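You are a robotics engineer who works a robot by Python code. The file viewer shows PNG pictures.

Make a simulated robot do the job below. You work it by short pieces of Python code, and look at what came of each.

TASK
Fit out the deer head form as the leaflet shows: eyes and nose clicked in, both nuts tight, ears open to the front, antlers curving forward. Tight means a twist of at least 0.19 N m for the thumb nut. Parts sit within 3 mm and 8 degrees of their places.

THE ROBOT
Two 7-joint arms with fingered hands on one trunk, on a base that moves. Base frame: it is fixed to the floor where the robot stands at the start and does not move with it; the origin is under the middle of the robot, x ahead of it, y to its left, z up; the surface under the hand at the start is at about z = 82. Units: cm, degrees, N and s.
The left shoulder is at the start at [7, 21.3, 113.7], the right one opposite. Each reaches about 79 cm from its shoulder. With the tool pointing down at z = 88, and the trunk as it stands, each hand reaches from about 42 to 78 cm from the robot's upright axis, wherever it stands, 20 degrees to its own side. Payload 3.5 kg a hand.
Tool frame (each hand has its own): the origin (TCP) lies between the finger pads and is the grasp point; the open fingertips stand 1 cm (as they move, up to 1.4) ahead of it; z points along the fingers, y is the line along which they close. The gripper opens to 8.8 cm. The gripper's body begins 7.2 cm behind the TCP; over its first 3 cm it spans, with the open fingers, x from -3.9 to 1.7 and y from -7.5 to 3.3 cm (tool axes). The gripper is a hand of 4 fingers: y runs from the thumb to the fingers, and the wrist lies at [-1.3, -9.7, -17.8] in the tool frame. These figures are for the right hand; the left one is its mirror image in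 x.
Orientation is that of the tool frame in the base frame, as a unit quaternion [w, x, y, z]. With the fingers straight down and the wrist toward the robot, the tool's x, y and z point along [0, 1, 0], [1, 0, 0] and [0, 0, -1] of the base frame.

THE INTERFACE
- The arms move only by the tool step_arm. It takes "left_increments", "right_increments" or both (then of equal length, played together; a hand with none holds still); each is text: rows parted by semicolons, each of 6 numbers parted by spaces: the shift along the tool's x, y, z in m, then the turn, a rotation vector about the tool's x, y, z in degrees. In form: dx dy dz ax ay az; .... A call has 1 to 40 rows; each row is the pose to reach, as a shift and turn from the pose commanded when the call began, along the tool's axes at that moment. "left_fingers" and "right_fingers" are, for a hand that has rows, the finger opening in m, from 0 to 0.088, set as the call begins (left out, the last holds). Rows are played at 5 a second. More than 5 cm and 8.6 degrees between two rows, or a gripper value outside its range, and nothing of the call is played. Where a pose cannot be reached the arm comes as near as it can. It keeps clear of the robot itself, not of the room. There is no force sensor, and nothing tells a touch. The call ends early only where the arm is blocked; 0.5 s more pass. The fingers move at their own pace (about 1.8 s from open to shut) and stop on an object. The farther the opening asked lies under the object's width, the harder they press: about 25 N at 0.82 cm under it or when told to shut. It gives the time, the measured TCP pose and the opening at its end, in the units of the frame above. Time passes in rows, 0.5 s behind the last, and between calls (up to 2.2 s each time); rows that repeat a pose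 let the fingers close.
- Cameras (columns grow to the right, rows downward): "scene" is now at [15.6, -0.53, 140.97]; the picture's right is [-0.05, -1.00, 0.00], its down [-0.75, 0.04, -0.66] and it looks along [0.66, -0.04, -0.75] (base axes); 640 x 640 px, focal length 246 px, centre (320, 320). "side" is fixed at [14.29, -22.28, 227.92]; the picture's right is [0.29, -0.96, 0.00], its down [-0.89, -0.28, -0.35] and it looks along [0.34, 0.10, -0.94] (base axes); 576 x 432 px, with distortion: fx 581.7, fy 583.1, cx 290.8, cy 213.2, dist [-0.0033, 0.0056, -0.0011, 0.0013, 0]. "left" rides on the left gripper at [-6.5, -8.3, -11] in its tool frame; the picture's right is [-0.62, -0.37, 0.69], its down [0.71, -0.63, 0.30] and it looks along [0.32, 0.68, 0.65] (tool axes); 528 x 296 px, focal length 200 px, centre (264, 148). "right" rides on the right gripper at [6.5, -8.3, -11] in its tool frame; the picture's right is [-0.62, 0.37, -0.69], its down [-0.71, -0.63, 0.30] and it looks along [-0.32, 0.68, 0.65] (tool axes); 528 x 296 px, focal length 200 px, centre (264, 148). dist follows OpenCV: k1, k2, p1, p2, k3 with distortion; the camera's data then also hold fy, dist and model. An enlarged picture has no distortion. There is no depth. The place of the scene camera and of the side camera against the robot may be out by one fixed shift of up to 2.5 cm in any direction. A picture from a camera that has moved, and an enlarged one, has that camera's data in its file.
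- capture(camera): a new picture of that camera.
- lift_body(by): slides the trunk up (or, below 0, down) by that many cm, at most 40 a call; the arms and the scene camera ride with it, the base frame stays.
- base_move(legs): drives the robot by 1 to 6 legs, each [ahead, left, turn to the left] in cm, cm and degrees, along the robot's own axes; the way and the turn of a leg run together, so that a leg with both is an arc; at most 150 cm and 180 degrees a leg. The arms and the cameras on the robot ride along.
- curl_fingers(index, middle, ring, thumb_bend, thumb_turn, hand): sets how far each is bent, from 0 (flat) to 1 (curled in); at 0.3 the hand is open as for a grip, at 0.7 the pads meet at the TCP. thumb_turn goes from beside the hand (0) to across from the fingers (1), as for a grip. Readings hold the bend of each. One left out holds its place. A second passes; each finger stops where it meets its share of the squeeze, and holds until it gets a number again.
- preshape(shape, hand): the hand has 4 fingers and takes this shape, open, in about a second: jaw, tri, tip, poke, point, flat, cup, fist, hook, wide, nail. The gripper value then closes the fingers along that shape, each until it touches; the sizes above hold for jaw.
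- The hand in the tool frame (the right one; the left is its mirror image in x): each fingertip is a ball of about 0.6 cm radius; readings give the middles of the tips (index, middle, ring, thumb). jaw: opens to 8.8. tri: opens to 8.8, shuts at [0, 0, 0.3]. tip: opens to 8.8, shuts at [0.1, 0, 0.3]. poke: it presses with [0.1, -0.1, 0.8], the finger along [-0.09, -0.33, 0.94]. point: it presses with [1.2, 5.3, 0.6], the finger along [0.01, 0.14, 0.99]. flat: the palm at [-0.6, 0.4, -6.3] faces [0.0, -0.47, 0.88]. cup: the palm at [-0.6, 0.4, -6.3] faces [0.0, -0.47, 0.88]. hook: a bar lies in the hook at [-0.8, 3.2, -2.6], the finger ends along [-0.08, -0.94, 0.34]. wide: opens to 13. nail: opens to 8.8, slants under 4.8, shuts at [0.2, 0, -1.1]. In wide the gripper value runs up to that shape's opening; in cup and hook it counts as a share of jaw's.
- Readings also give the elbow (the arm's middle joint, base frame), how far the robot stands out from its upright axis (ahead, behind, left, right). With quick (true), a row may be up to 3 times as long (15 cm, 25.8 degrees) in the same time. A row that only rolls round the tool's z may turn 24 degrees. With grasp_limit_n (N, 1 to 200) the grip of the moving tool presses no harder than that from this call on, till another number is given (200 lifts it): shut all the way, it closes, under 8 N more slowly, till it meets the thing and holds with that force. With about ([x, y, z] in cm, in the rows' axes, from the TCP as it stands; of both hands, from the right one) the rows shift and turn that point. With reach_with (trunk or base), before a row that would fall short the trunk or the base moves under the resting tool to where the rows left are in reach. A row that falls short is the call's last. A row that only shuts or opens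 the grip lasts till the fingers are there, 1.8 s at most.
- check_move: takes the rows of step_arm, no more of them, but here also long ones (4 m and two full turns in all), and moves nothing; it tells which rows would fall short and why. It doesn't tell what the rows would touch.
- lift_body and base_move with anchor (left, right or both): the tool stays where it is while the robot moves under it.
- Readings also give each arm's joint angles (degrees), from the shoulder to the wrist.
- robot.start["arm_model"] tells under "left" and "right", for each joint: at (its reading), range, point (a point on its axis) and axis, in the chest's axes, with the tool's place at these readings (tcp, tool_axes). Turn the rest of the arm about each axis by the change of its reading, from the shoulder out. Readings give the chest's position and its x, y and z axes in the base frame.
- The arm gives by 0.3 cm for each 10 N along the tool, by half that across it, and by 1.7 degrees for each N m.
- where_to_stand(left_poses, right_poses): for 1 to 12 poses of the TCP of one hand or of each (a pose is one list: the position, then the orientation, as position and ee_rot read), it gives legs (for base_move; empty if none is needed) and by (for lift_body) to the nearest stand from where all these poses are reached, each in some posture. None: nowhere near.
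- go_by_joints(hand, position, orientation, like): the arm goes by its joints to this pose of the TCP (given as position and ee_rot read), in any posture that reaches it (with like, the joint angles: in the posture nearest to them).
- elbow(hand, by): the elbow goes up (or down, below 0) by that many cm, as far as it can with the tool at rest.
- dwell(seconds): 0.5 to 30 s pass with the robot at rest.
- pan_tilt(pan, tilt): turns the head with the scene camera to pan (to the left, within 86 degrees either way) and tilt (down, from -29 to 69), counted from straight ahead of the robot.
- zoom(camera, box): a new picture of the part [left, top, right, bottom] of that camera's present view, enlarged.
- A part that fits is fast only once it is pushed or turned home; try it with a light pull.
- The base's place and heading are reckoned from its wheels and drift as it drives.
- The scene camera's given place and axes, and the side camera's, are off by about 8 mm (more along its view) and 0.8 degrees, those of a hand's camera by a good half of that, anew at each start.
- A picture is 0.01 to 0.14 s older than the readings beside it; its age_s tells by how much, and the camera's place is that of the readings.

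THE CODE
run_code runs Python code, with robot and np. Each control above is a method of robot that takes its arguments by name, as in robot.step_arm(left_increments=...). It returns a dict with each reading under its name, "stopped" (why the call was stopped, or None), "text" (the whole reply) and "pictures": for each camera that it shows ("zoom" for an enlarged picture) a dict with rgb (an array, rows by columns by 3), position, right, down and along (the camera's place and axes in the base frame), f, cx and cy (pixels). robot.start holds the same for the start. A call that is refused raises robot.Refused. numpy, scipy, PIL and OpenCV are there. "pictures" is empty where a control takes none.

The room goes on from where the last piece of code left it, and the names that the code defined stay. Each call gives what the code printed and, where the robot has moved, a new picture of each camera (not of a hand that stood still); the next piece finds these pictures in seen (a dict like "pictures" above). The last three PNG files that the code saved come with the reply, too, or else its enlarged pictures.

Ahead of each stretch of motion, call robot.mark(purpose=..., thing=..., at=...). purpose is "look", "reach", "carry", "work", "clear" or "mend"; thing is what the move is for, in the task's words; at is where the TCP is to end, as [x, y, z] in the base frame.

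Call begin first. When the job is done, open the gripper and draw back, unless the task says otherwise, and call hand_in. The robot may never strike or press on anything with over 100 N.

Request:
begin()

```text
The code runs in /workdir/runs/start0.
time: 0.0
left_position: [51.23, 17.43, 123.15]
left_ee_rot: [0.0, 0.707, 0.707, 0.0]
left_opening: 8.77
left_shape: jaw
left_bend: [0.3, 0.3, 0.3, 0.3, 0.97]
left_fingertips: [[-0.53, 4.91, 0.22], [0.79, 5.05, 0.33], [2.36, 4.97, -0.06], [0.05, -5.03, 0.12]]
left_joint angles: [164.7, 20.6, 41.8, 90.3, 56.8, -34.7, -25.0]
left_elbow: [16.34, 30.08, 140.46]
right_position: [53.92, -16.29, 127.47]
right_ee_rot: [0.0, 0.707, 0.708, 0.0]
right_opening: 8.77
right_shape: jaw
right_bend: [0.3, 0.3, 0.3, 0.3, 0.97]
right_fingertips: [[0.56, 4.95, 0.19], [-0.94, 5.01, 0.3], [-2.27, 5.01, -0.01], [0.0, -4.98, 0.11]]
right_joint angles: [156.0, 14.3, 50.8, 67.2, 72.1, -37.6, -40.9]
right_elbow: [20.73, -26.39, 139.77]
trunk travel left (down, up): [-70.0, 14.0]
robot x, y, heading: [0.16, 0.01, -0.2]
stands out: [60.2, 26.5, 37.4, 34.2]
chest position: [0.23, 0.0, 113.74]
chest axes: [[1.0, 0.0, -0.0027], [0.0, 1.0, -0.0001], [0.0027, 0.0001, 1.0]]
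head pan, tilt: [-3.1, 48.2]
at 0 s; pictures: scene, right, left, side
```

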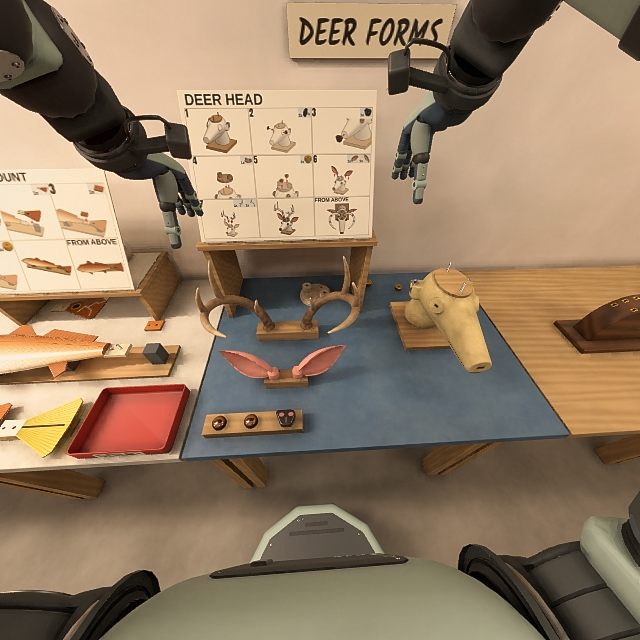

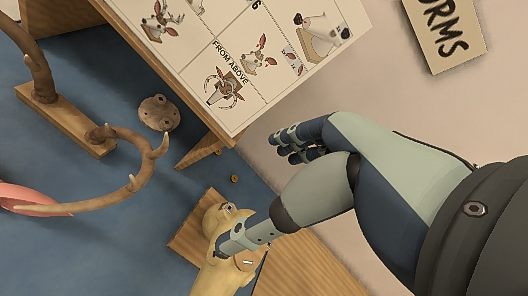

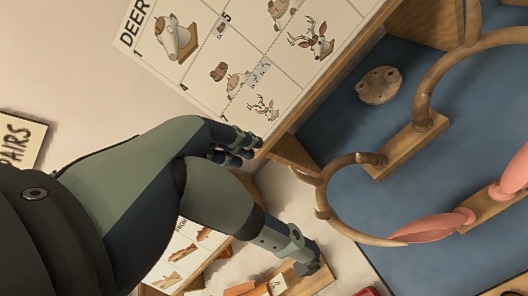

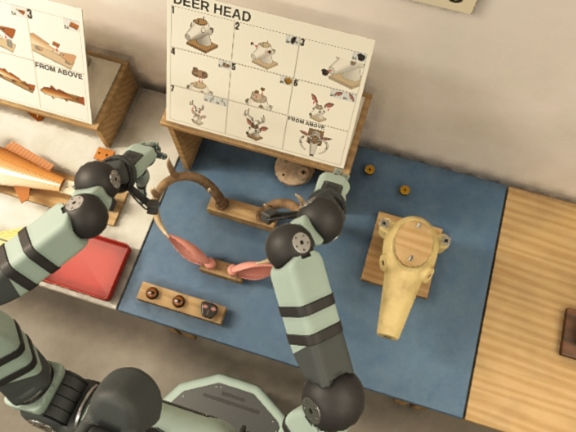

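```python
from PIL import Image
import cv2
def sv(p,name):
    Image.fromarray(p['rgb']).save(name)
print(robot.start.keys())
for k,p in robot.start['pictures'].items():
    print(k,{a:b for a,b in p.items() if a!='rgb'})
z=robot.zoom(camera='scene',box=[175,85,385,245]); print(z['text']); sv(z['pictures']['zoom'],'a.png')
z=robot.zoom(camera='side',box=[160,0,380,170]); sv(z['pictures']['zoom'],'b.png')
print(robot.start['arm_model'])
```

```text
dict_keys(['stopped', 'text', 'time', 'left_position', 'left_ee_rot', 'left_opening', 'left_shape', 'left_bend', 'left_fingertips', 'left_joint angles', 'left_elbow', 'right_position', 'right_ee_rot', 'right_opening', 'right_shape', 'right_bend', 'right_fingertips', 'right_joint angles', 'right_elbow', 'trunk travel left (down, up)', 'robot x, y, heading', 'stands out', 'chest position', 'chest axes', 'head pan, tilt', 'pictures', 'arm_model'])
scene {'position': array([ 15.6 ,  -0.53, 140.97]), 'right': array([-5.380e-02, -9.986e-01,  3.000e-04]), 'down': array([-0.7464,  0.04  , -0.6643]), 'along': array([ 0.6634, -0.036 , -0.7474]), 'f': 246.4, 'cx': 320.0, 'cy': 320.0, 'age_s': 0.035}
right {'position': array([ 45.5 ,  -9.74, 138.3 ]), 'right': array([ 0.3708, -0.6199,  0.6917]), 'down': array([-0.6305, -0.7148, -0.3027]), 'along': array([ 0.682 , -0.3238, -0.6558]), 'f': 200.2, 'cx': 264.0, 'cy': 148.0, 'age_s': 0.048}
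left {'position': array([ 43.  ,  10.97, 134.19]), 'right': array([-0.3688, -0.6202, -0.6923]), 'down': array([-0.6301,  0.7144, -0.3042]), 'along': array([ 0.6833,  0.3241, -0.6543]), 'f': 200.2, 'cx': 264.0, 'cy': 148.0, 'age_s': 0.028}
side {'position': array([ 14.29, -22.28, 227.92]), 'right': array([ 0.294 , -0.9558,  0.    ]), 'down': array([-0.8945, -0.2751, -0.3523]), 'along': array([ 0.3367,  0.1036, -0.9359]), 'f': 581.7, 'cx': 290.8, 'cy': 213.2, 'fy': 583.1, 'dist': array([-0.0033,  0.0056, -0.0011,  0.0013,  0.    ]), 'model': 'radial', 'age_s': 0.034}
3.05 times; it has an f, cx and cy of its own
{'left': {'at': [164.71, 20.59, 41.8, 90.34, 56.77, -34.65, -25.03], 'range': [[-66.0, 170.0], [-23.0, 147.0], [-147.0, 147.0], [2.0, 144.0], [-84.0, 84.0], [-115.0, 115.0], [-172.0, 172.0]], 'point': [[6.69, 14.52, 0.04], [6.69, 21.27, 0.04], [8.85, 24.39, 8.04], [16.16, 29.84, 26.8], [34.15, 16.98, 29.99], [40.72, 18.72, 27.51], [44.05, 18.72, 23.13]], 'axis': [[0.0, -1.0, -0.0001], [-0.9653, 0.0, 0.2611], [-0.2444, -0.3516, -0.9037], [0.575, 0.6979, -0.427], [0.249, 0.3479, 0.9039], [0.3368, -0.9061, 0.256], [-0.6054, -0.0002, 0.7959]], 'slides': [False, False, False, False, False, False, False], 'tcp': [50.48, 17.46, 9.77], 'tool_axes': [[-0.0001, 1.0, 0.0002], [1.0, 0.0001, 0.0045], [0.0045, 0.0002, -1.0]]}, 'right': {'at': [155.95, 14.3, 50.84, 67.22, 72.1, -37.56, -40.86], 'range': [[-66.0, 170.0], [-23.0, 147.0], [-147.0, 147.0], [2.0, 144.0], [-84.0, 84.0], [-115.0, 115.0], [-172.0, 172.0]], 'point': [[6.69, -14.56, 0.03], [6.69, -21.3, 0.03], [10.16, -23.49, 7.88], [20.16, -26.42, 25.94], [37.22, -14.69, 34.35], [43.35, -17.57, 31.81], [46.68, -17.57, 27.43]], 'axis': [[0.0, -1.0, -0.0001], [0.9143, 0.0001, -0.405], [0.3924, -0.2471, 0.886], [-0.6458, 0.6118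, 0.4567], [-0.1083, 0.5187, -0.8481], [-0.5207, -0.7563, -0.3961], [0.6053, 0.0001, -0.796]], 'slides': [False, False, False, False, False, False, False], 'tcp': [53.11, -16.31, 14.07], 'tool_axes': [[0.0, 1.0, 0.0001], [1.0, 0.0, 0.0044], [0.0044, 0.0001, -1.0]]}}
at 0 s; pictures: a.png, b.png
```

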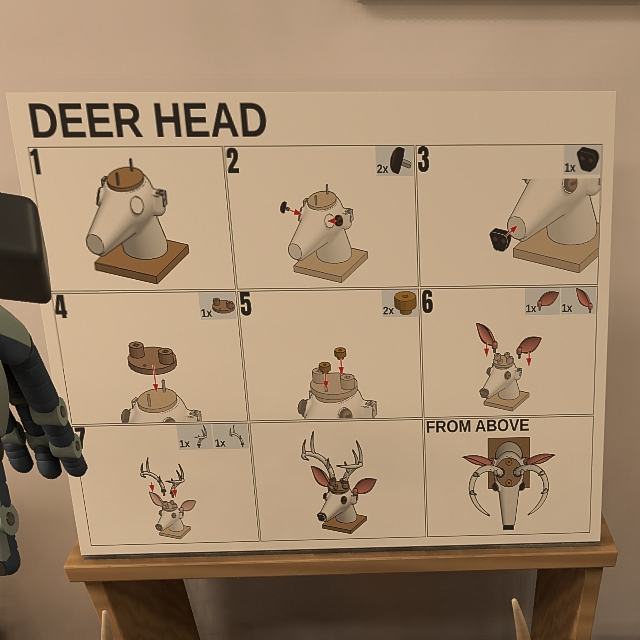

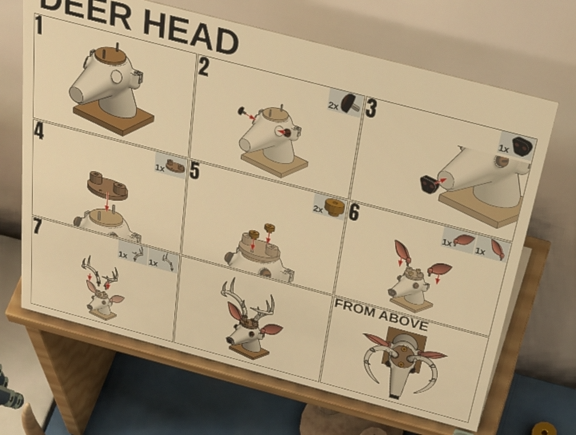

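```python
def zm(cam,box,name=None,scale=1):
    z=robot.zoom(camera=cam,box=box)['pictures']['zoom']
    if name:
        im=Image.fromarray(z['rgb'])
        if scale!=1: im=im.resize((int(im.width*scale),int(im.height*scale)),Image.LANCZOS)
        im.save(name)
    return z
ims=[]
cells=[]
for y0,y1 in [(102,157),(150,200),(194,240)]:
    row=[]
    for x0,x1 in [(183,253),(247,317),(310,380)]:
        c=(y0+y1)/2
        z=zm('scene',[x0,c-35,x1,c+35]); row.append(z['rgb'][90:-90])
    cells.append(np.hstack(row))
for i in range(3): Image.fromarray(cells[i]).save(f'r{i}.png')
```

```text
at 0 s; pictures: r0.png, r1.png, r2.png
```

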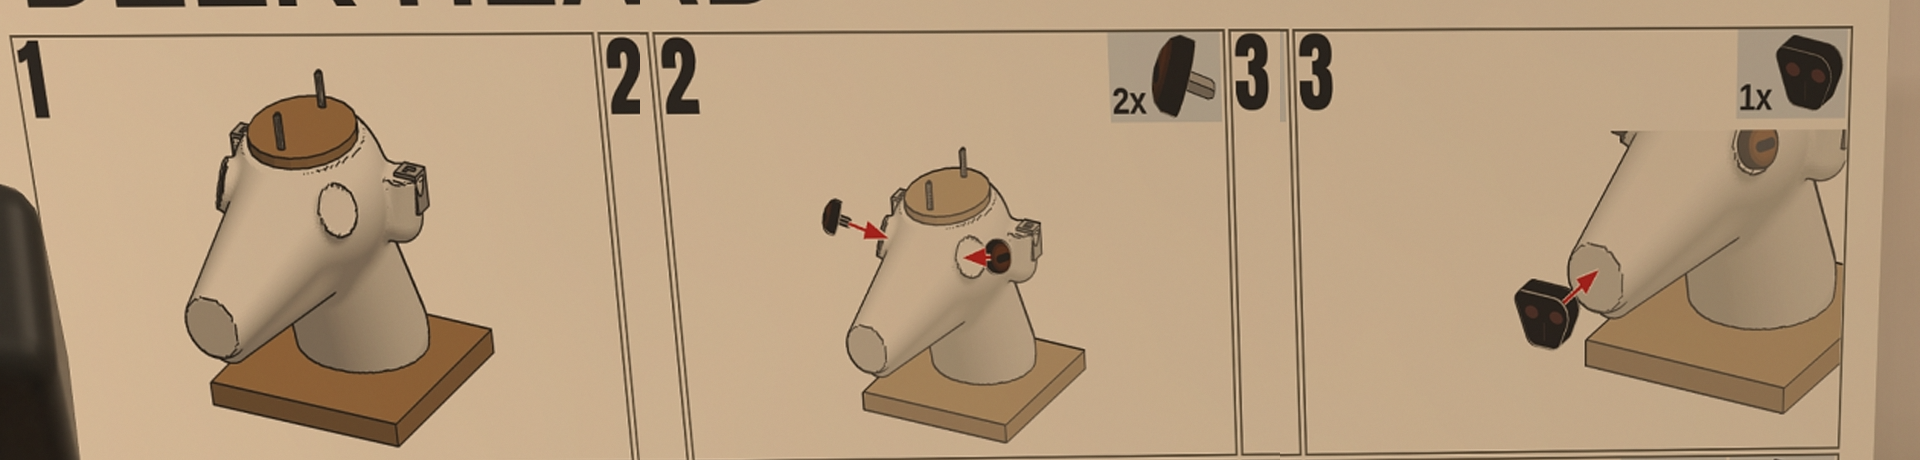

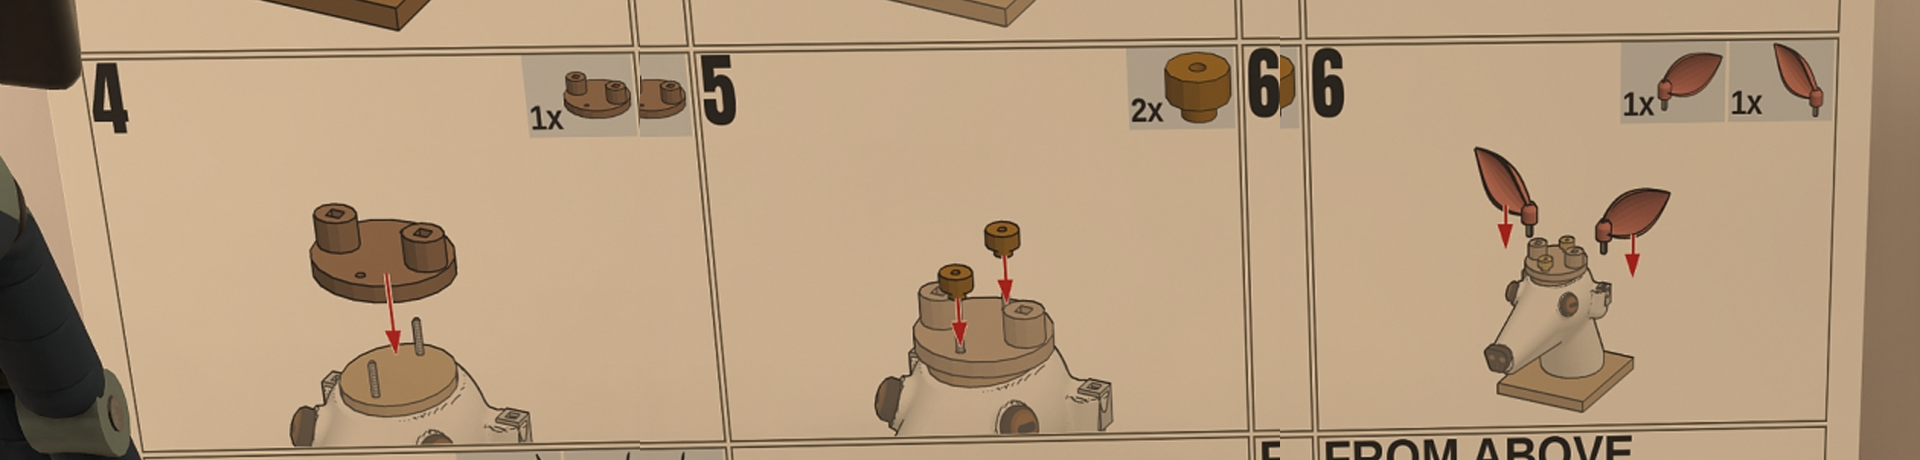

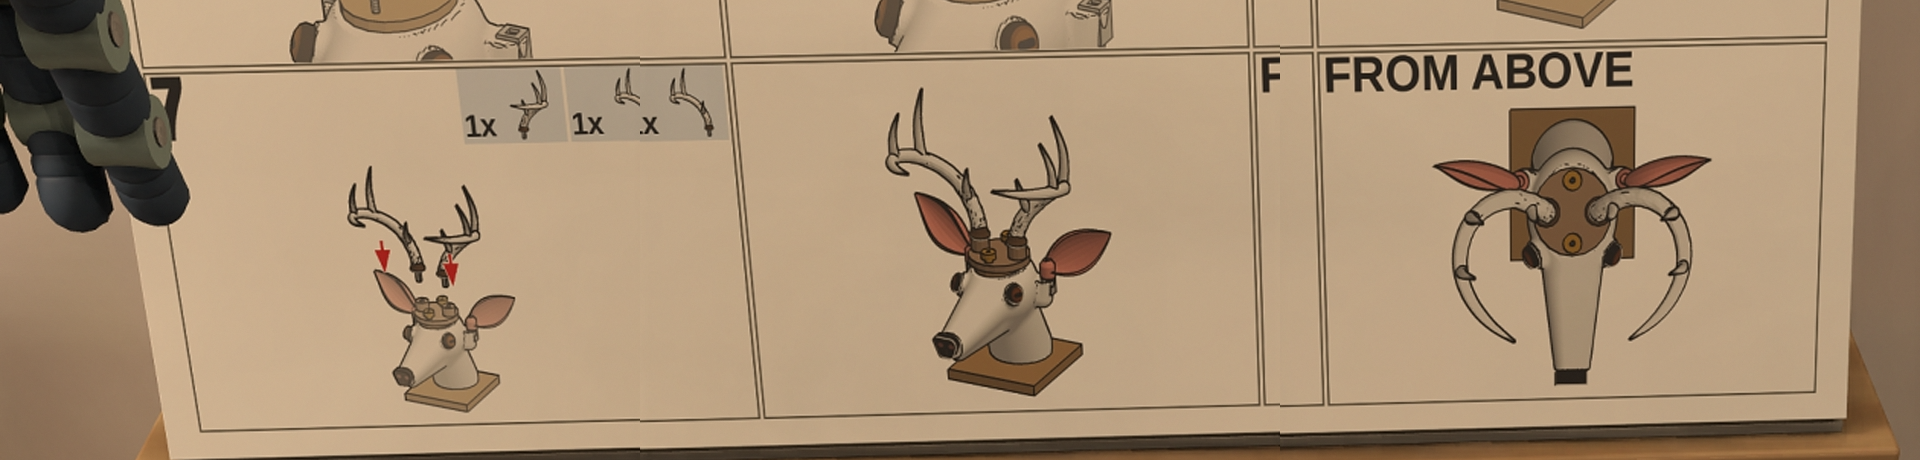

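```python
zs1=zm('scene',[385,255,505,375],'a.png',1.5)
zs2=zm('scene',[200,345,350,450],'b.png',1.5)
zs3=zm('scene',[190,240,380,360],'c.png',1.5)
for z in (zs1,zs2,zs3): print({a:b for a,b in z.items() if a!='rgb'},z['rgb'].shape)
```

```text
{'position': array([ 15.6 ,  -0.53, 140.97]), 'right': array([-5.380e-02, -9.986e-01,  3.000e-04]), 'down': array([-0.7464,  0.04  , -0.6643]), 'along': array([ 0.6634, -0.036 , -0.7474]), 'f': 1314.3, 'cx': -346.7, 'cy': 346.7, 'age_s': 0.035} (640, 640, 3)
{'position': array([ 15.6 ,  -0.53, 140.97]), 'right': array([-5.380e-02, -9.986e-01,  3.000e-04]), 'down': array([-0.7464,  0.04  , -0.6643]), 'along': array([ 0.6634, -0.036 , -0.7474]), 'f': 1051.4, 'cx': 512.0, 'cy': -10.7, 'age_s': 0.035} (640, 640, 3)
{'position': array([ 15.6 ,  -0.53, 140.97]), 'right': array([-5.380e-02, -9.986e-01,  3.000e-04]), 'down': array([-0.7464,  0.04  , -0.6643]), 'along': array([ 0.6634, -0.036 , -0.7474]), 'f': 830.1, 'cx': 437.9, 'cy': 387.4, 'age_s': 0.035} (640, 640, 3)
at 0 s; pictures: a.png, b.png, c.png
```

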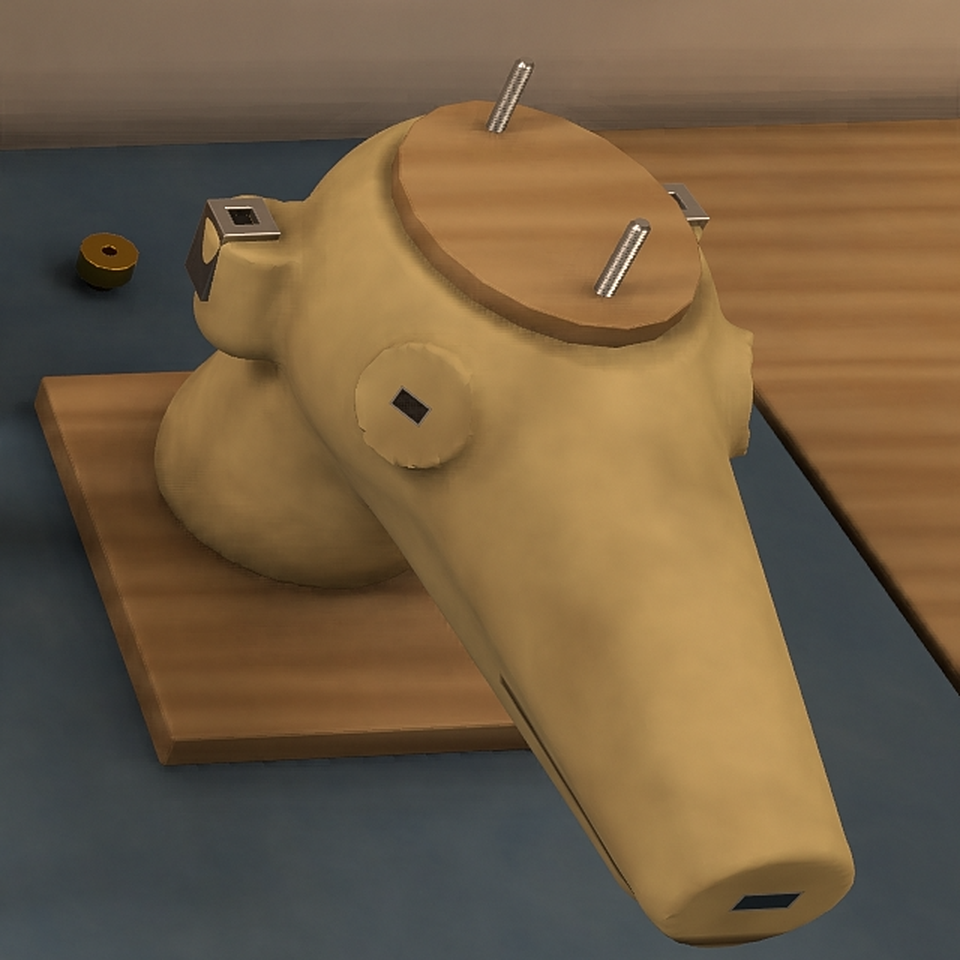

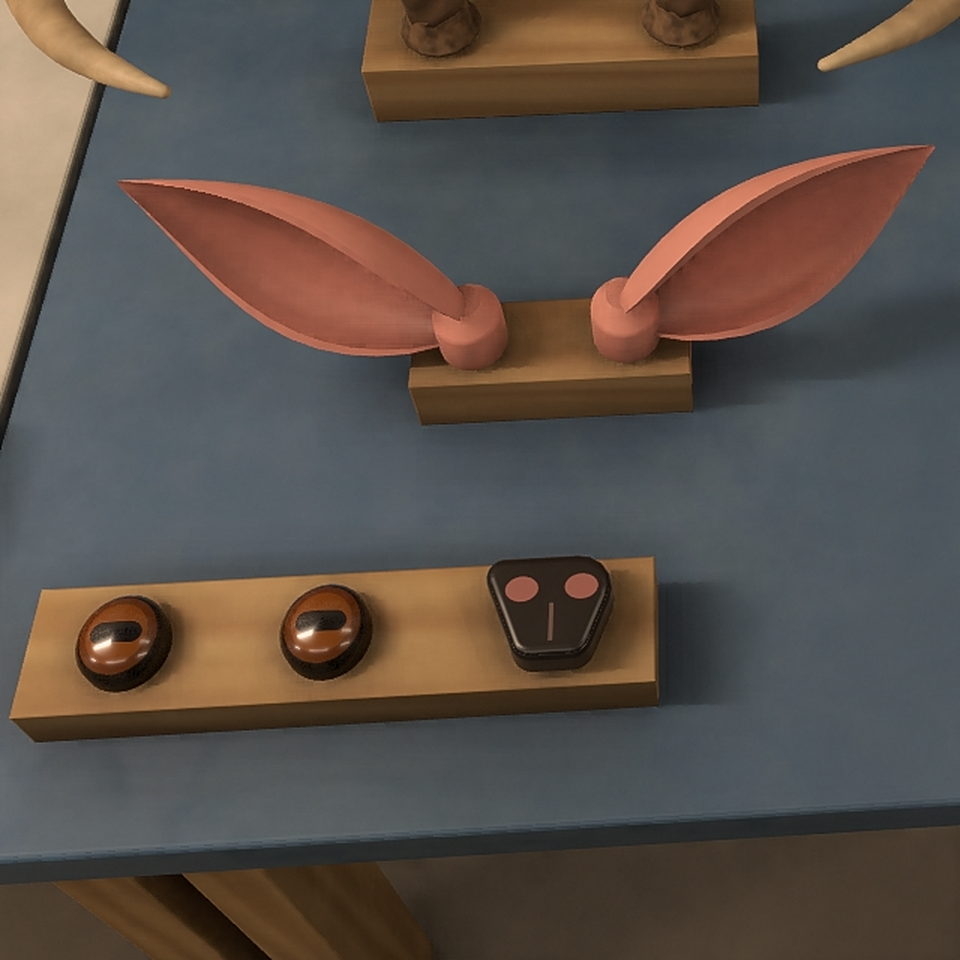

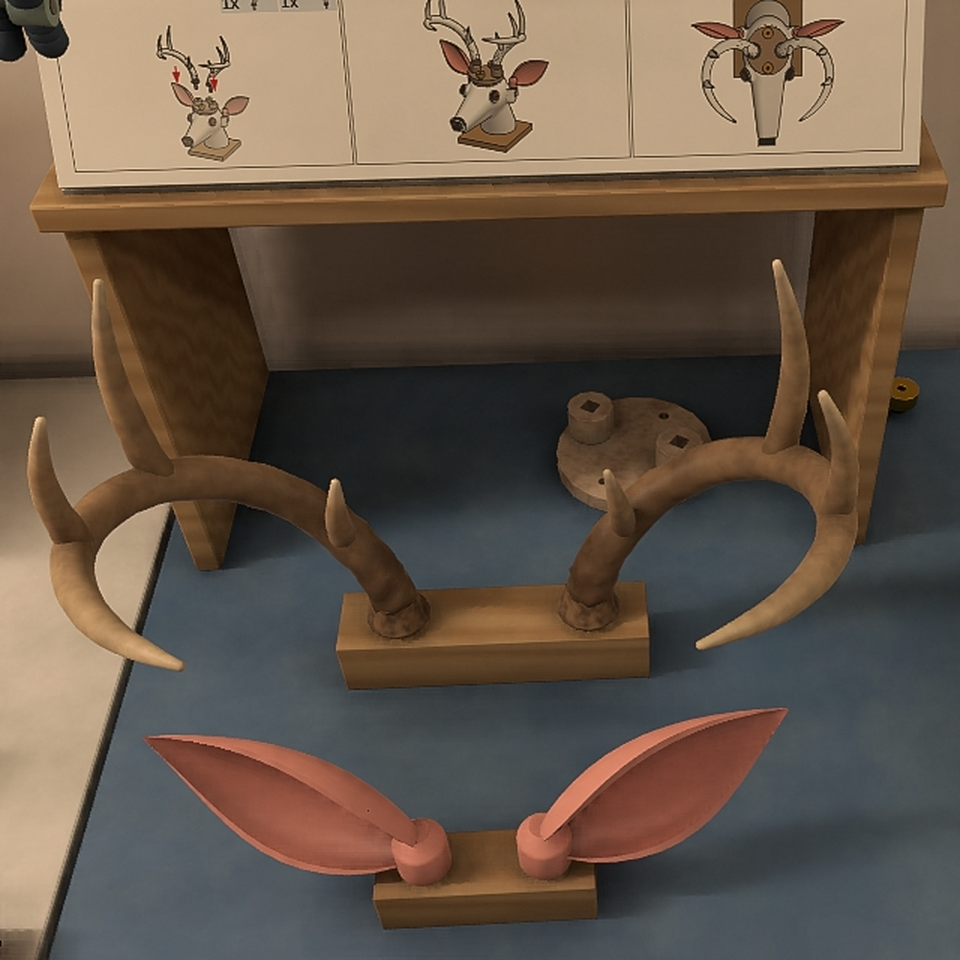

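```python
zd1=zm('side',[330,200,510,345],'a.png',2)
zd2=zm('side',[130,230,280,335],'b.png',2)
zd3=zm('side',[260,130,430,230],'c.png',2)
for z in (zd1,zd2,zd3): print({a:b for a,b in z.items() if a!='rgb'},z['rgb'].shape)
```

```text
{'position': array([ 14.29, -22.28, 227.92]), 'right': array([ 0.294 , -0.9558,  0.    ]), 'down': array([-0.8945, -0.2751, -0.3523]), 'along': array([ 0.3367,  0.1036, -0.9359]), 'f': 1749.0, 'cx': -100.3, 'cy': 39.5, 'age_s': 0.034} (435, 576, 3)
{'position': array([ 14.29, -22.28, 227.92]), 'right': array([ 0.294 , -0.9558,  0.    ]), 'down': array([-0.8945, -0.2751, -0.3523]), 'along': array([ 0.3367,  0.1036, -0.9359]), 'f': 2229.2, 'cx': 617.3, 'cy': -47.9, 'age_s': 0.034} (435, 576, 3)
{'position': array([ 14.29, -22.28, 227.92]), 'right': array([ 0.294 , -0.9558,  0.    ]), 'down': array([-0.8945, -0.2751, -0.3523]), 'along': array([ 0.3367,  0.1036, -0.9359]), 'f': 1971.9, 'cx': 104.4, 'cy': 329.7, 'age_s': 0.034} (435, 576, 3)
at 0 s; pictures: a.png, b.png, c.png
```

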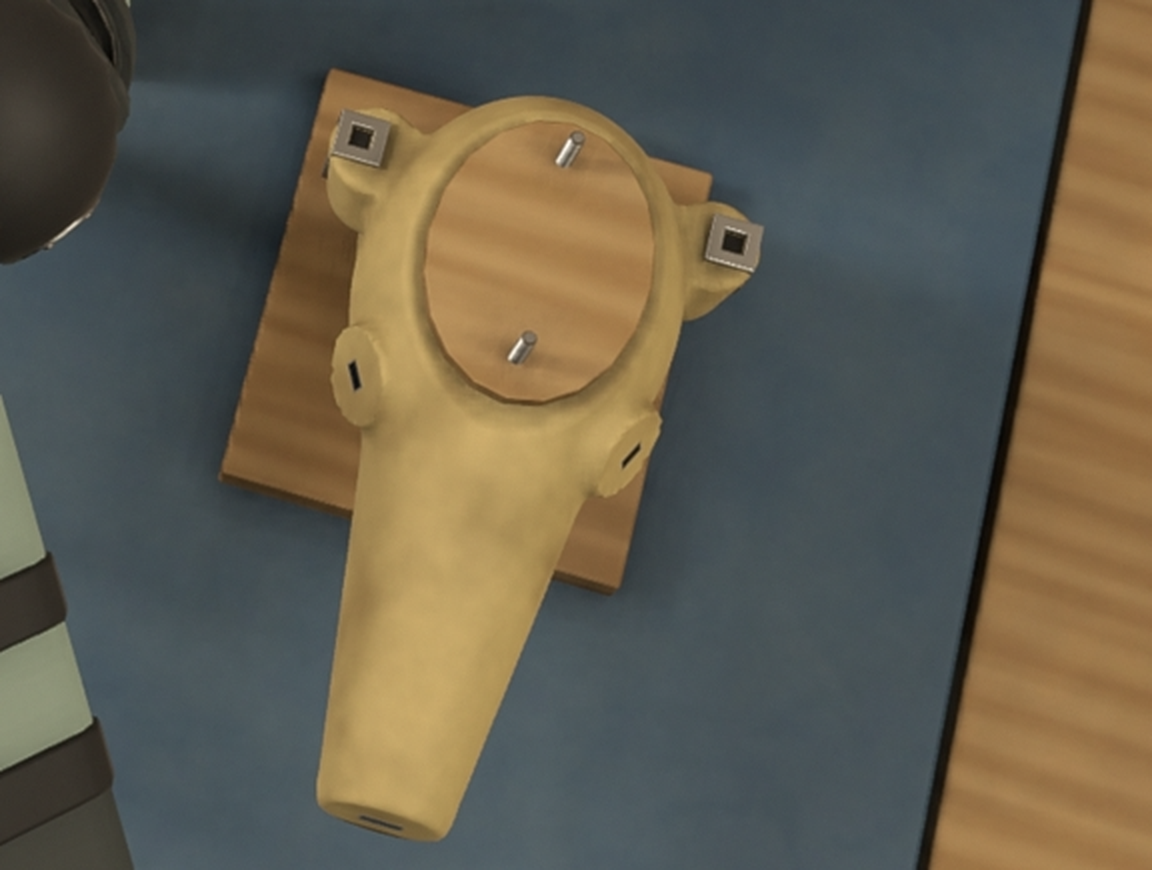

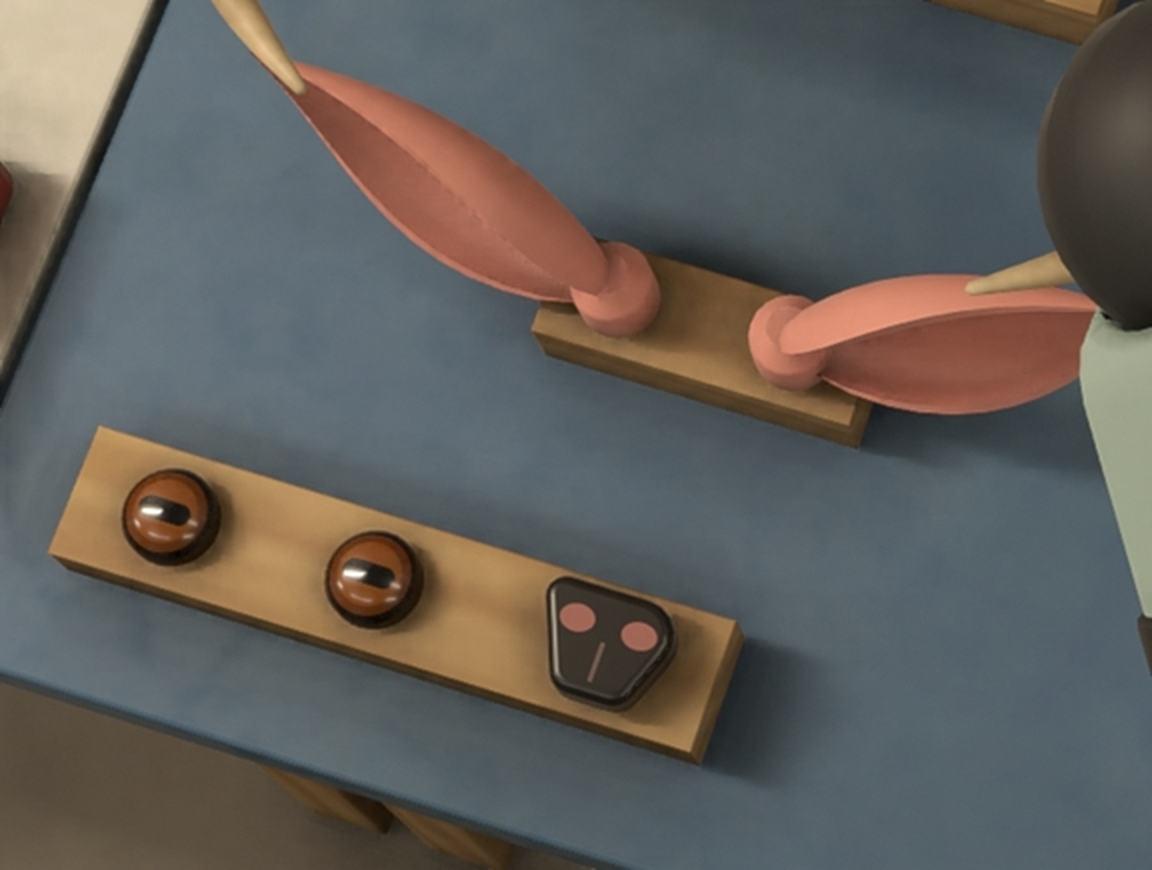

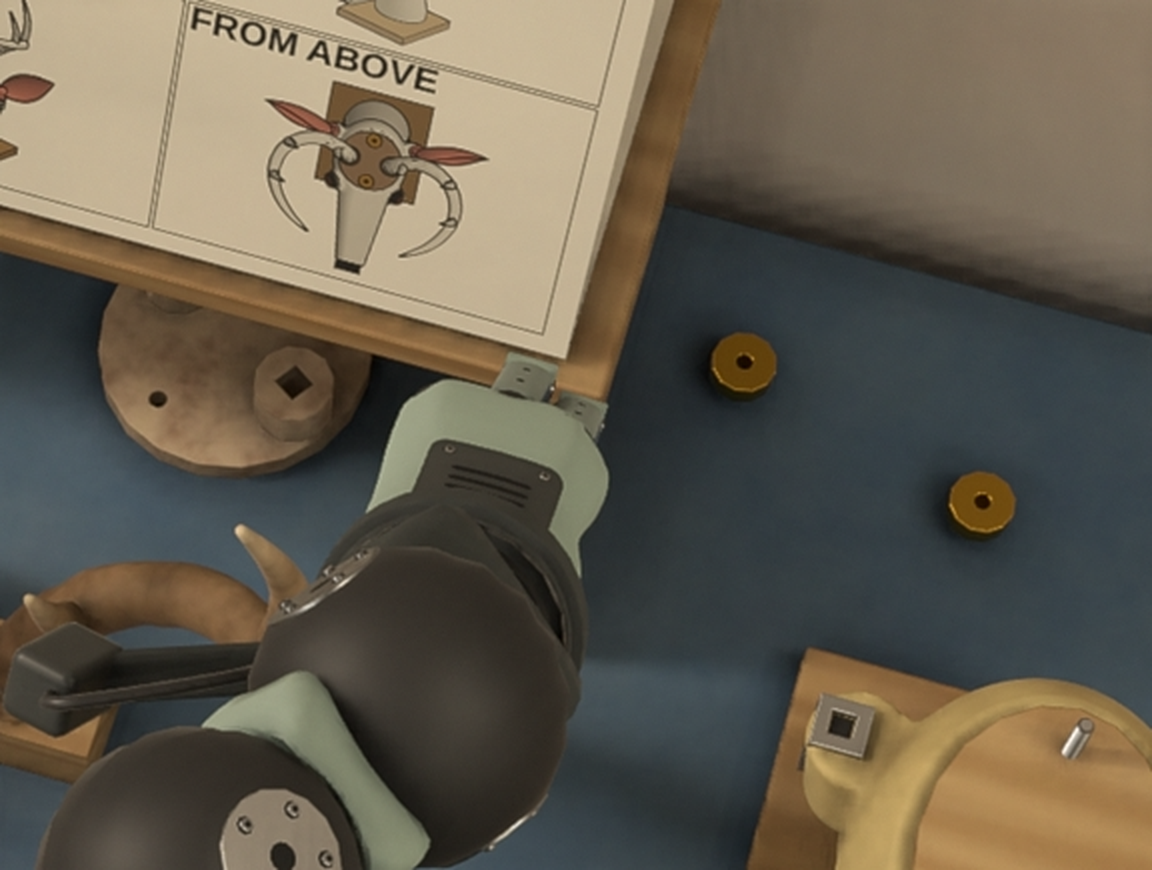

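```python
zr1=zm('right',[150,170,300,296],'a.png',2)
zr2=zm('right',[0,60,250,220],'b.png',2)
zl1=zm('left',[300,40,528,260],'c.png',2)
for z in (zr1,zr2,zl1): print({a:b for a,b in z.items() if a!='rgb'},z['rgb'].shape)
```

```text
{'position': array([ 45.5 ,  -9.74, 138.3 ]), 'right': array([ 0.3708, -0.6199,  0.6917]), 'down': array([-0.6305, -0.7148, -0.3027]), 'along': array([ 0.682 , -0.3238, -0.6558]), 'f': 470.3, 'cx': 355.6, 'cy': -51.7, 'age_s': 0.048} (296, 528, 3)
{'position': array([ 45.5 ,  -9.74, 138.3 ]), 'right': array([ 0.3708, -0.6199,  0.6917]), 'down': array([-0.6305, -0.7148, -0.3027]), 'along': array([ 0.682 , -0.3238, -0.6558]), 'f': 370.3, 'cx': 488.4, 'cy': 162.8, 'age_s': 0.048} (296, 528, 3)
{'position': array([ 43.  ,  10.97, 134.19]), 'right': array([-0.3688, -0.6202, -0.6923]), 'down': array([-0.6301,  0.7144, -0.3042]), 'along': array([ 0.6833,  0.3241, -0.6543]), 'f': 269.3, 'cx': 172.8, 'cy': 145.3, 'age_s': 0.028} (296, 528, 3)
at 0 s; pictures: a.png, b.png, c.png
```

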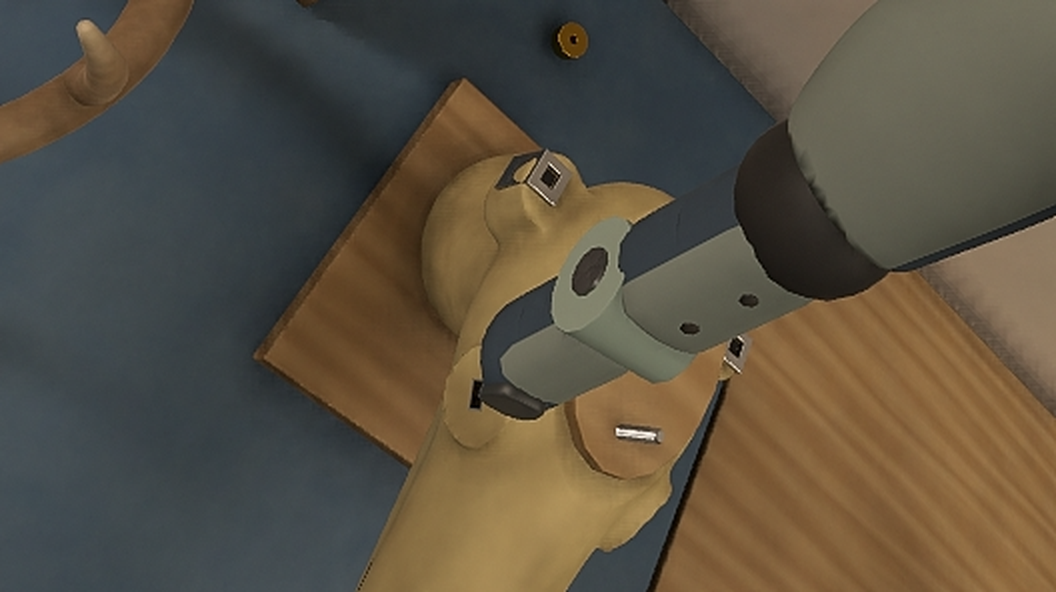

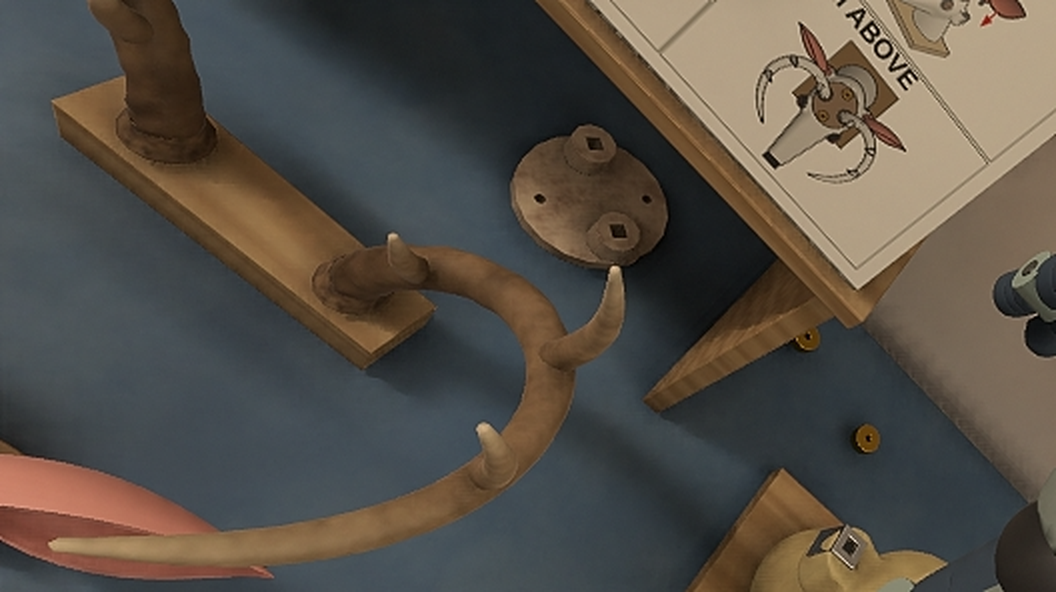

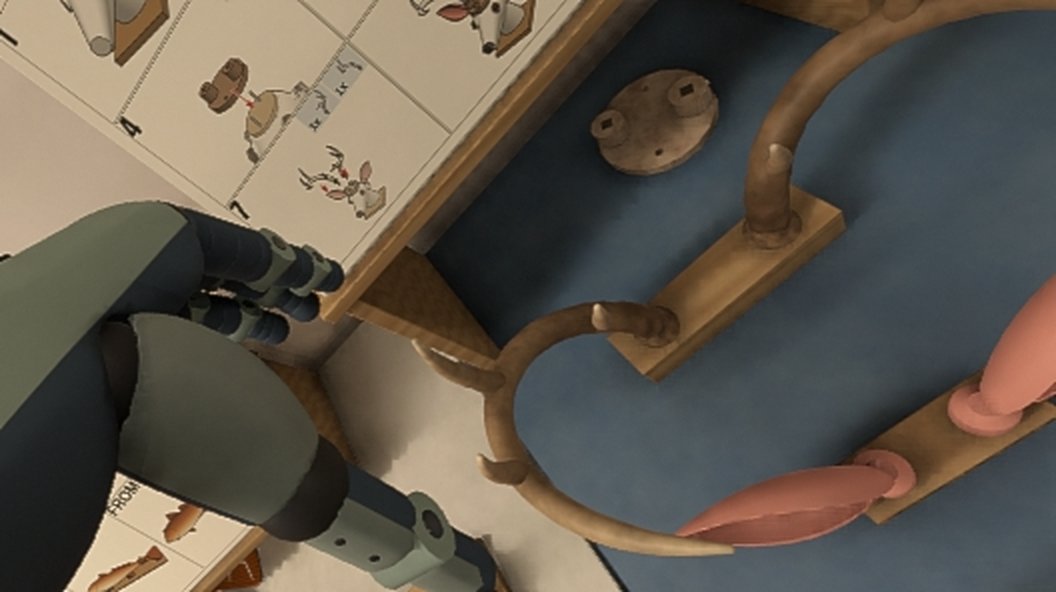

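```python
from scipy.spatial.transform import Rotation as Rot
from scipy.optimize import least_squares
np.set_printoptions(precision=2,suppress=True,linewidth=160)
def camR(p):
    M=np.array([p['right'],p['down'],p['along']]).T
    U,S,Vt=np.linalg.svd(M); return U@Vt
OBS=[]  # (name, camkey, pos, R, xn, yn, sigma)
def add(cam,p,scale,pts,sig=1.0,lst=None):
    for n,(u,v) in pts.items():
        u=u/scale; v=v/scale
        (OBS if lst is None else lst).append(dict(n=n,cam=cam,pos=np.array(p['position'],float),R=camR(p),xy=np.array([(u-p['cx'])/p['f'],(v-p['cy'])/p['f']]),s=sig/p['f']))
add('scene',zs1,1.5,dict(studB_top=(524.5,63),studF_top=(640,224),studB_bot=(495,130),studF_bot=(603,293),earL=(242,216),eyeL=(410,405),nose=(767,902),nut2=(109.5,249.5),baseBL=(42,378),baseFL=(172,740)))
add('side',zd1,2,dict(studB_top=(577,137),studF_top=(530,337),studB_bot=(562,163),studF_bot=(515,360),earL=(361,137),earR=(734,242),eyeL=(354,375),eyeR=(631,455),nose=(381,823),baseBL=(331,69),baseFL=(222,471),baseFR=(614,588),baseBR=(712,175)))
add('side',zd3,2,dict(nut1=(745,361),nut2=(983,501),plH1=(158,399),plS2=(293,383)))
add('right',zr1,2,dict(nut2=(574,40),earL=(549,178),baseBL=(464,79),baseFL=(261,356),studF_top=(661,436),studF_bot=(619,432),earR=(737,349)))
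add('right',zr2,2,dict(plH1=(540,199),plH2=(647,199),plS1=(595,144),plS2=(618,232),antRtip=(50,545),antRt1=(393,236),antRt2=(615,268),antRt3=(483,426),earRtip=(273,577),arackFL=(52,103),arackFR=(370,353),arackBR=(436,307),shelfR=(863,315)))
add('left',zl1,2,dict(plH1=(659,153),plH2=(644,88),plS1=(607,124),plS2=(688,92),antLtip=(733,549),antLt1=(597,307),antLt2=(414,342),antLt3=(478,457),arackFL=(650,377),arackFR=(842,212)))
add('scene',zs3,1.5,dict(plH1=(603,481),plH2=(664,416),plS1=(591,406),plS2=(679,442),antLtip=(182,666),antLt1=(336,481),antLt2=(98,281),antLt3=(39,419),antRtip=(698,646),antRt1=(607,471),antRt2=(777,262),antRt3=(823,392),earRtip=(788,709),earLtip=(145,738),arackFL=(336,650),arackFR=(650,638),arackBR=(646,581),nut1=(902,387),shelfR=(947,183)))
add('scene',zs2,1.5,dict(rackFL=(10,718),rackFR=(659,681),rackBR=(654,557),rackBL=(43,590),pupil1=(116,633),pupil2=(322,621),nosL=(521,588),nosR=(582,586),erackFL=(409,388),erackFR=(693,376)))
add('side',zd2,2,dict(rackFL=(49,552),rackFR=(696,754),rackBR=(738,622),rackBL=(100,427),pupil1=(165,511),pupil2=(370,574),nosL=(577,617),nosR=(639,636),erackFL=(531,329),erackFR=(851,425),antLtip=(302,92),antRtip=(969,289)))
def tri(obs):
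    A=np.zeros((3,3));b=np.zeros(3)
    for o in obs:
        d=o['R']@np.r_[o['xy'],1];d/=np.linalg.norm(d)
        P=np.eye(3)-np.outer(d,d);A+=P;b+=P@o['pos']
    return np.linalg.solve(A,b)
names=sorted({o['n'] for o in OBS})
for n in names:
    ob=[o for o in OBS if o['n']==n]
    if len({o['cam'] for o in ob})>1:
        X=tri(ob)
        res=[]
        for o in ob:
            d=o['R']@np.r_[o['xy'],1];d/=np.linalg.norm(d)
            v=X-o['pos'];res.append((o['cam'],round(float(np.linalg.norm(v-d*(v@d))),2)))
        print(n,X,res)
```

```text
antLt1 [60.97 12.96 98.22] [('left', 0.07), ('scene', 0.07)]
antLt2 [ 60.89  20.59 110.28] [('left', 0.1), ('scene', 0.1)]
antLt3 [ 54.08  21.78 108.65] [('left', 0.09), ('scene', 0.09)]
antLtip [ 45.66  16.1  103.19] [('left', 0.17), ('scene', 0.12), ('side', 0.2)]
antRt1 [62.06 -0.67 97.12] [('right', 0.19), ('scene', 0.19)]
antRt2 [ 61.98  -8.52 109.38] [('right', 0.2), ('scene', 0.2)]
antRt3 [ 54.71  -9.69 108.04] [('right', 0.25), ('scene', 0.25)]
antRtip [ 46.1   -4.22 102.27] [('right', 0.18), ('scene', 0.47), ('side', 0.42)]
arackBR [65.37 -2.75 84.83] [('right', 0.19), ('scene', 0.19)]
arackFL [60.11 14.92 85.77] [('right', 0.45), ('left', 0.55), ('scene', 0.31)]
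arackFR [60.43 -2.79 85.4 ] [('right', 0.34), ('left', 0.39), ('scene', 0.25)]
baseBL [ 74.55 -28.35  81.92] [('scene', 0.59), ('side', 0.42), ('right', 0.22)]
baseFL [ 55.28 -28.27  82.22] [('scene', 0.61), ('side', 0.52), ('right', 0.09)]
earL [ 65.38 -29.41  98.3 ] [('scene', 0.65), ('side', 0.45), ('right', 0.22)]
earR [ 65.23 -44.66  98.37] [('side', 0.11), ('right', 0.11)]
earRtip [49.23 -8.75 93.64] [('right', 0.28), ('scene', 0.28)]
erackFL [44.17 11.16 86.77] [('scene', 0.21), ('side', 0.21)]
erackFR [44.6   0.45 85.54] [('scene', 0.36), ('side', 0.36)]
eyeL [ 55.97 -31.42  98.47] [('scene', 0.59), ('side', 0.59)]
nosL [35.43  6.13 89.16] [('scene', 0.37), ('side', 0.37)]
nosR [35.56  4.18 88.6 ] [('scene', 0.39), ('side', 0.39)]
nose [ 40.72 -37.01  94.32] [('scene', 0.68), ('side', 0.68)]
nut1 [ 85.91 -22.8   81.86] [('side', 0.43), ('scene', 0.43)]
nut2 [ 82.81 -33.54  81.84] [('scene', 0.6), ('side', 0.42), ('right', 0.25)]
plH1 [76.9  -0.61 82.15] [('side', 0.25), ('right', 0.25), ('left', 0.39), ('scene', 0.44)]
plH2 [83.54 -5.06 82.27] [('right', 0.31), ('left', 0.31), ('scene', 0.34)]
plS1 [82.12  0.15 84.54] [('right', 0.32), ('left', 0.35), ('scene', 0.29)]
plS2 [78.18 -5.89 84.28] [('side', 0.24), ('right', 0.28), ('left', 0.5), ('scene', 0.49)]
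pupil1 [34.57 19.2  89.78] [('scene', 0.01), ('side', 0.01)]
pupil2 [34.59 12.51 89.78] [('scene', 0.19), ('side', 0.19)]
rackBL [36.81 22.73 87.9 ] [('scene', 0.06), ('side', 0.06)]
rackBR [37.39  1.87 85.96] [('scene', 0.48), ('side', 0.48)]
rackFL [32.48 22.47 88.65] [('scene', 0.1), ('side', 0.1)]
rackFR [33.02  1.7  86.26] [('scene', 0.51), ('side', 0.51)]
shelfR [ 71.45 -18.44 107.35] [('right', 0.22), ('scene', 0.22)]
studB_bot [ 65.58 -36.81 101.28] [('scene', 0.57), ('side', 0.57)]
studB_top [ 65.74 -36.84 103.79] [('scene', 0.55), ('side', 0.55)]
studF_bot [ 57.25 -36.83 101.7 ] [('scene', 0.75), ('side', 0.56), ('right', 0.24)]
studF_top [ 57.34 -36.86 104.32] [('scene', 0.77), ('side', 0.52), ('right', 0.3)]
at 0 s; pictures: none, as the robot has not moved
```

```python
import time
a=zm('scene',[205,403,265,443],'a.png',1.5)
b=zm('scene',[432,255,482,305],'b.png',1.5)
c=zm('scene',[350,103,378,126])
d=zm('scene',[295,103,319,126])
e=zm('scene',[295,150,319,174])
Image.fromarray(np.hstack([c['rgb'],d['rgb'],e['rgb']])).save('c.png')
print(a['f'],b['f'])
```

```text
2628.5 3154.2
at 0 s; pictures: a.png, b.png, c.png
```

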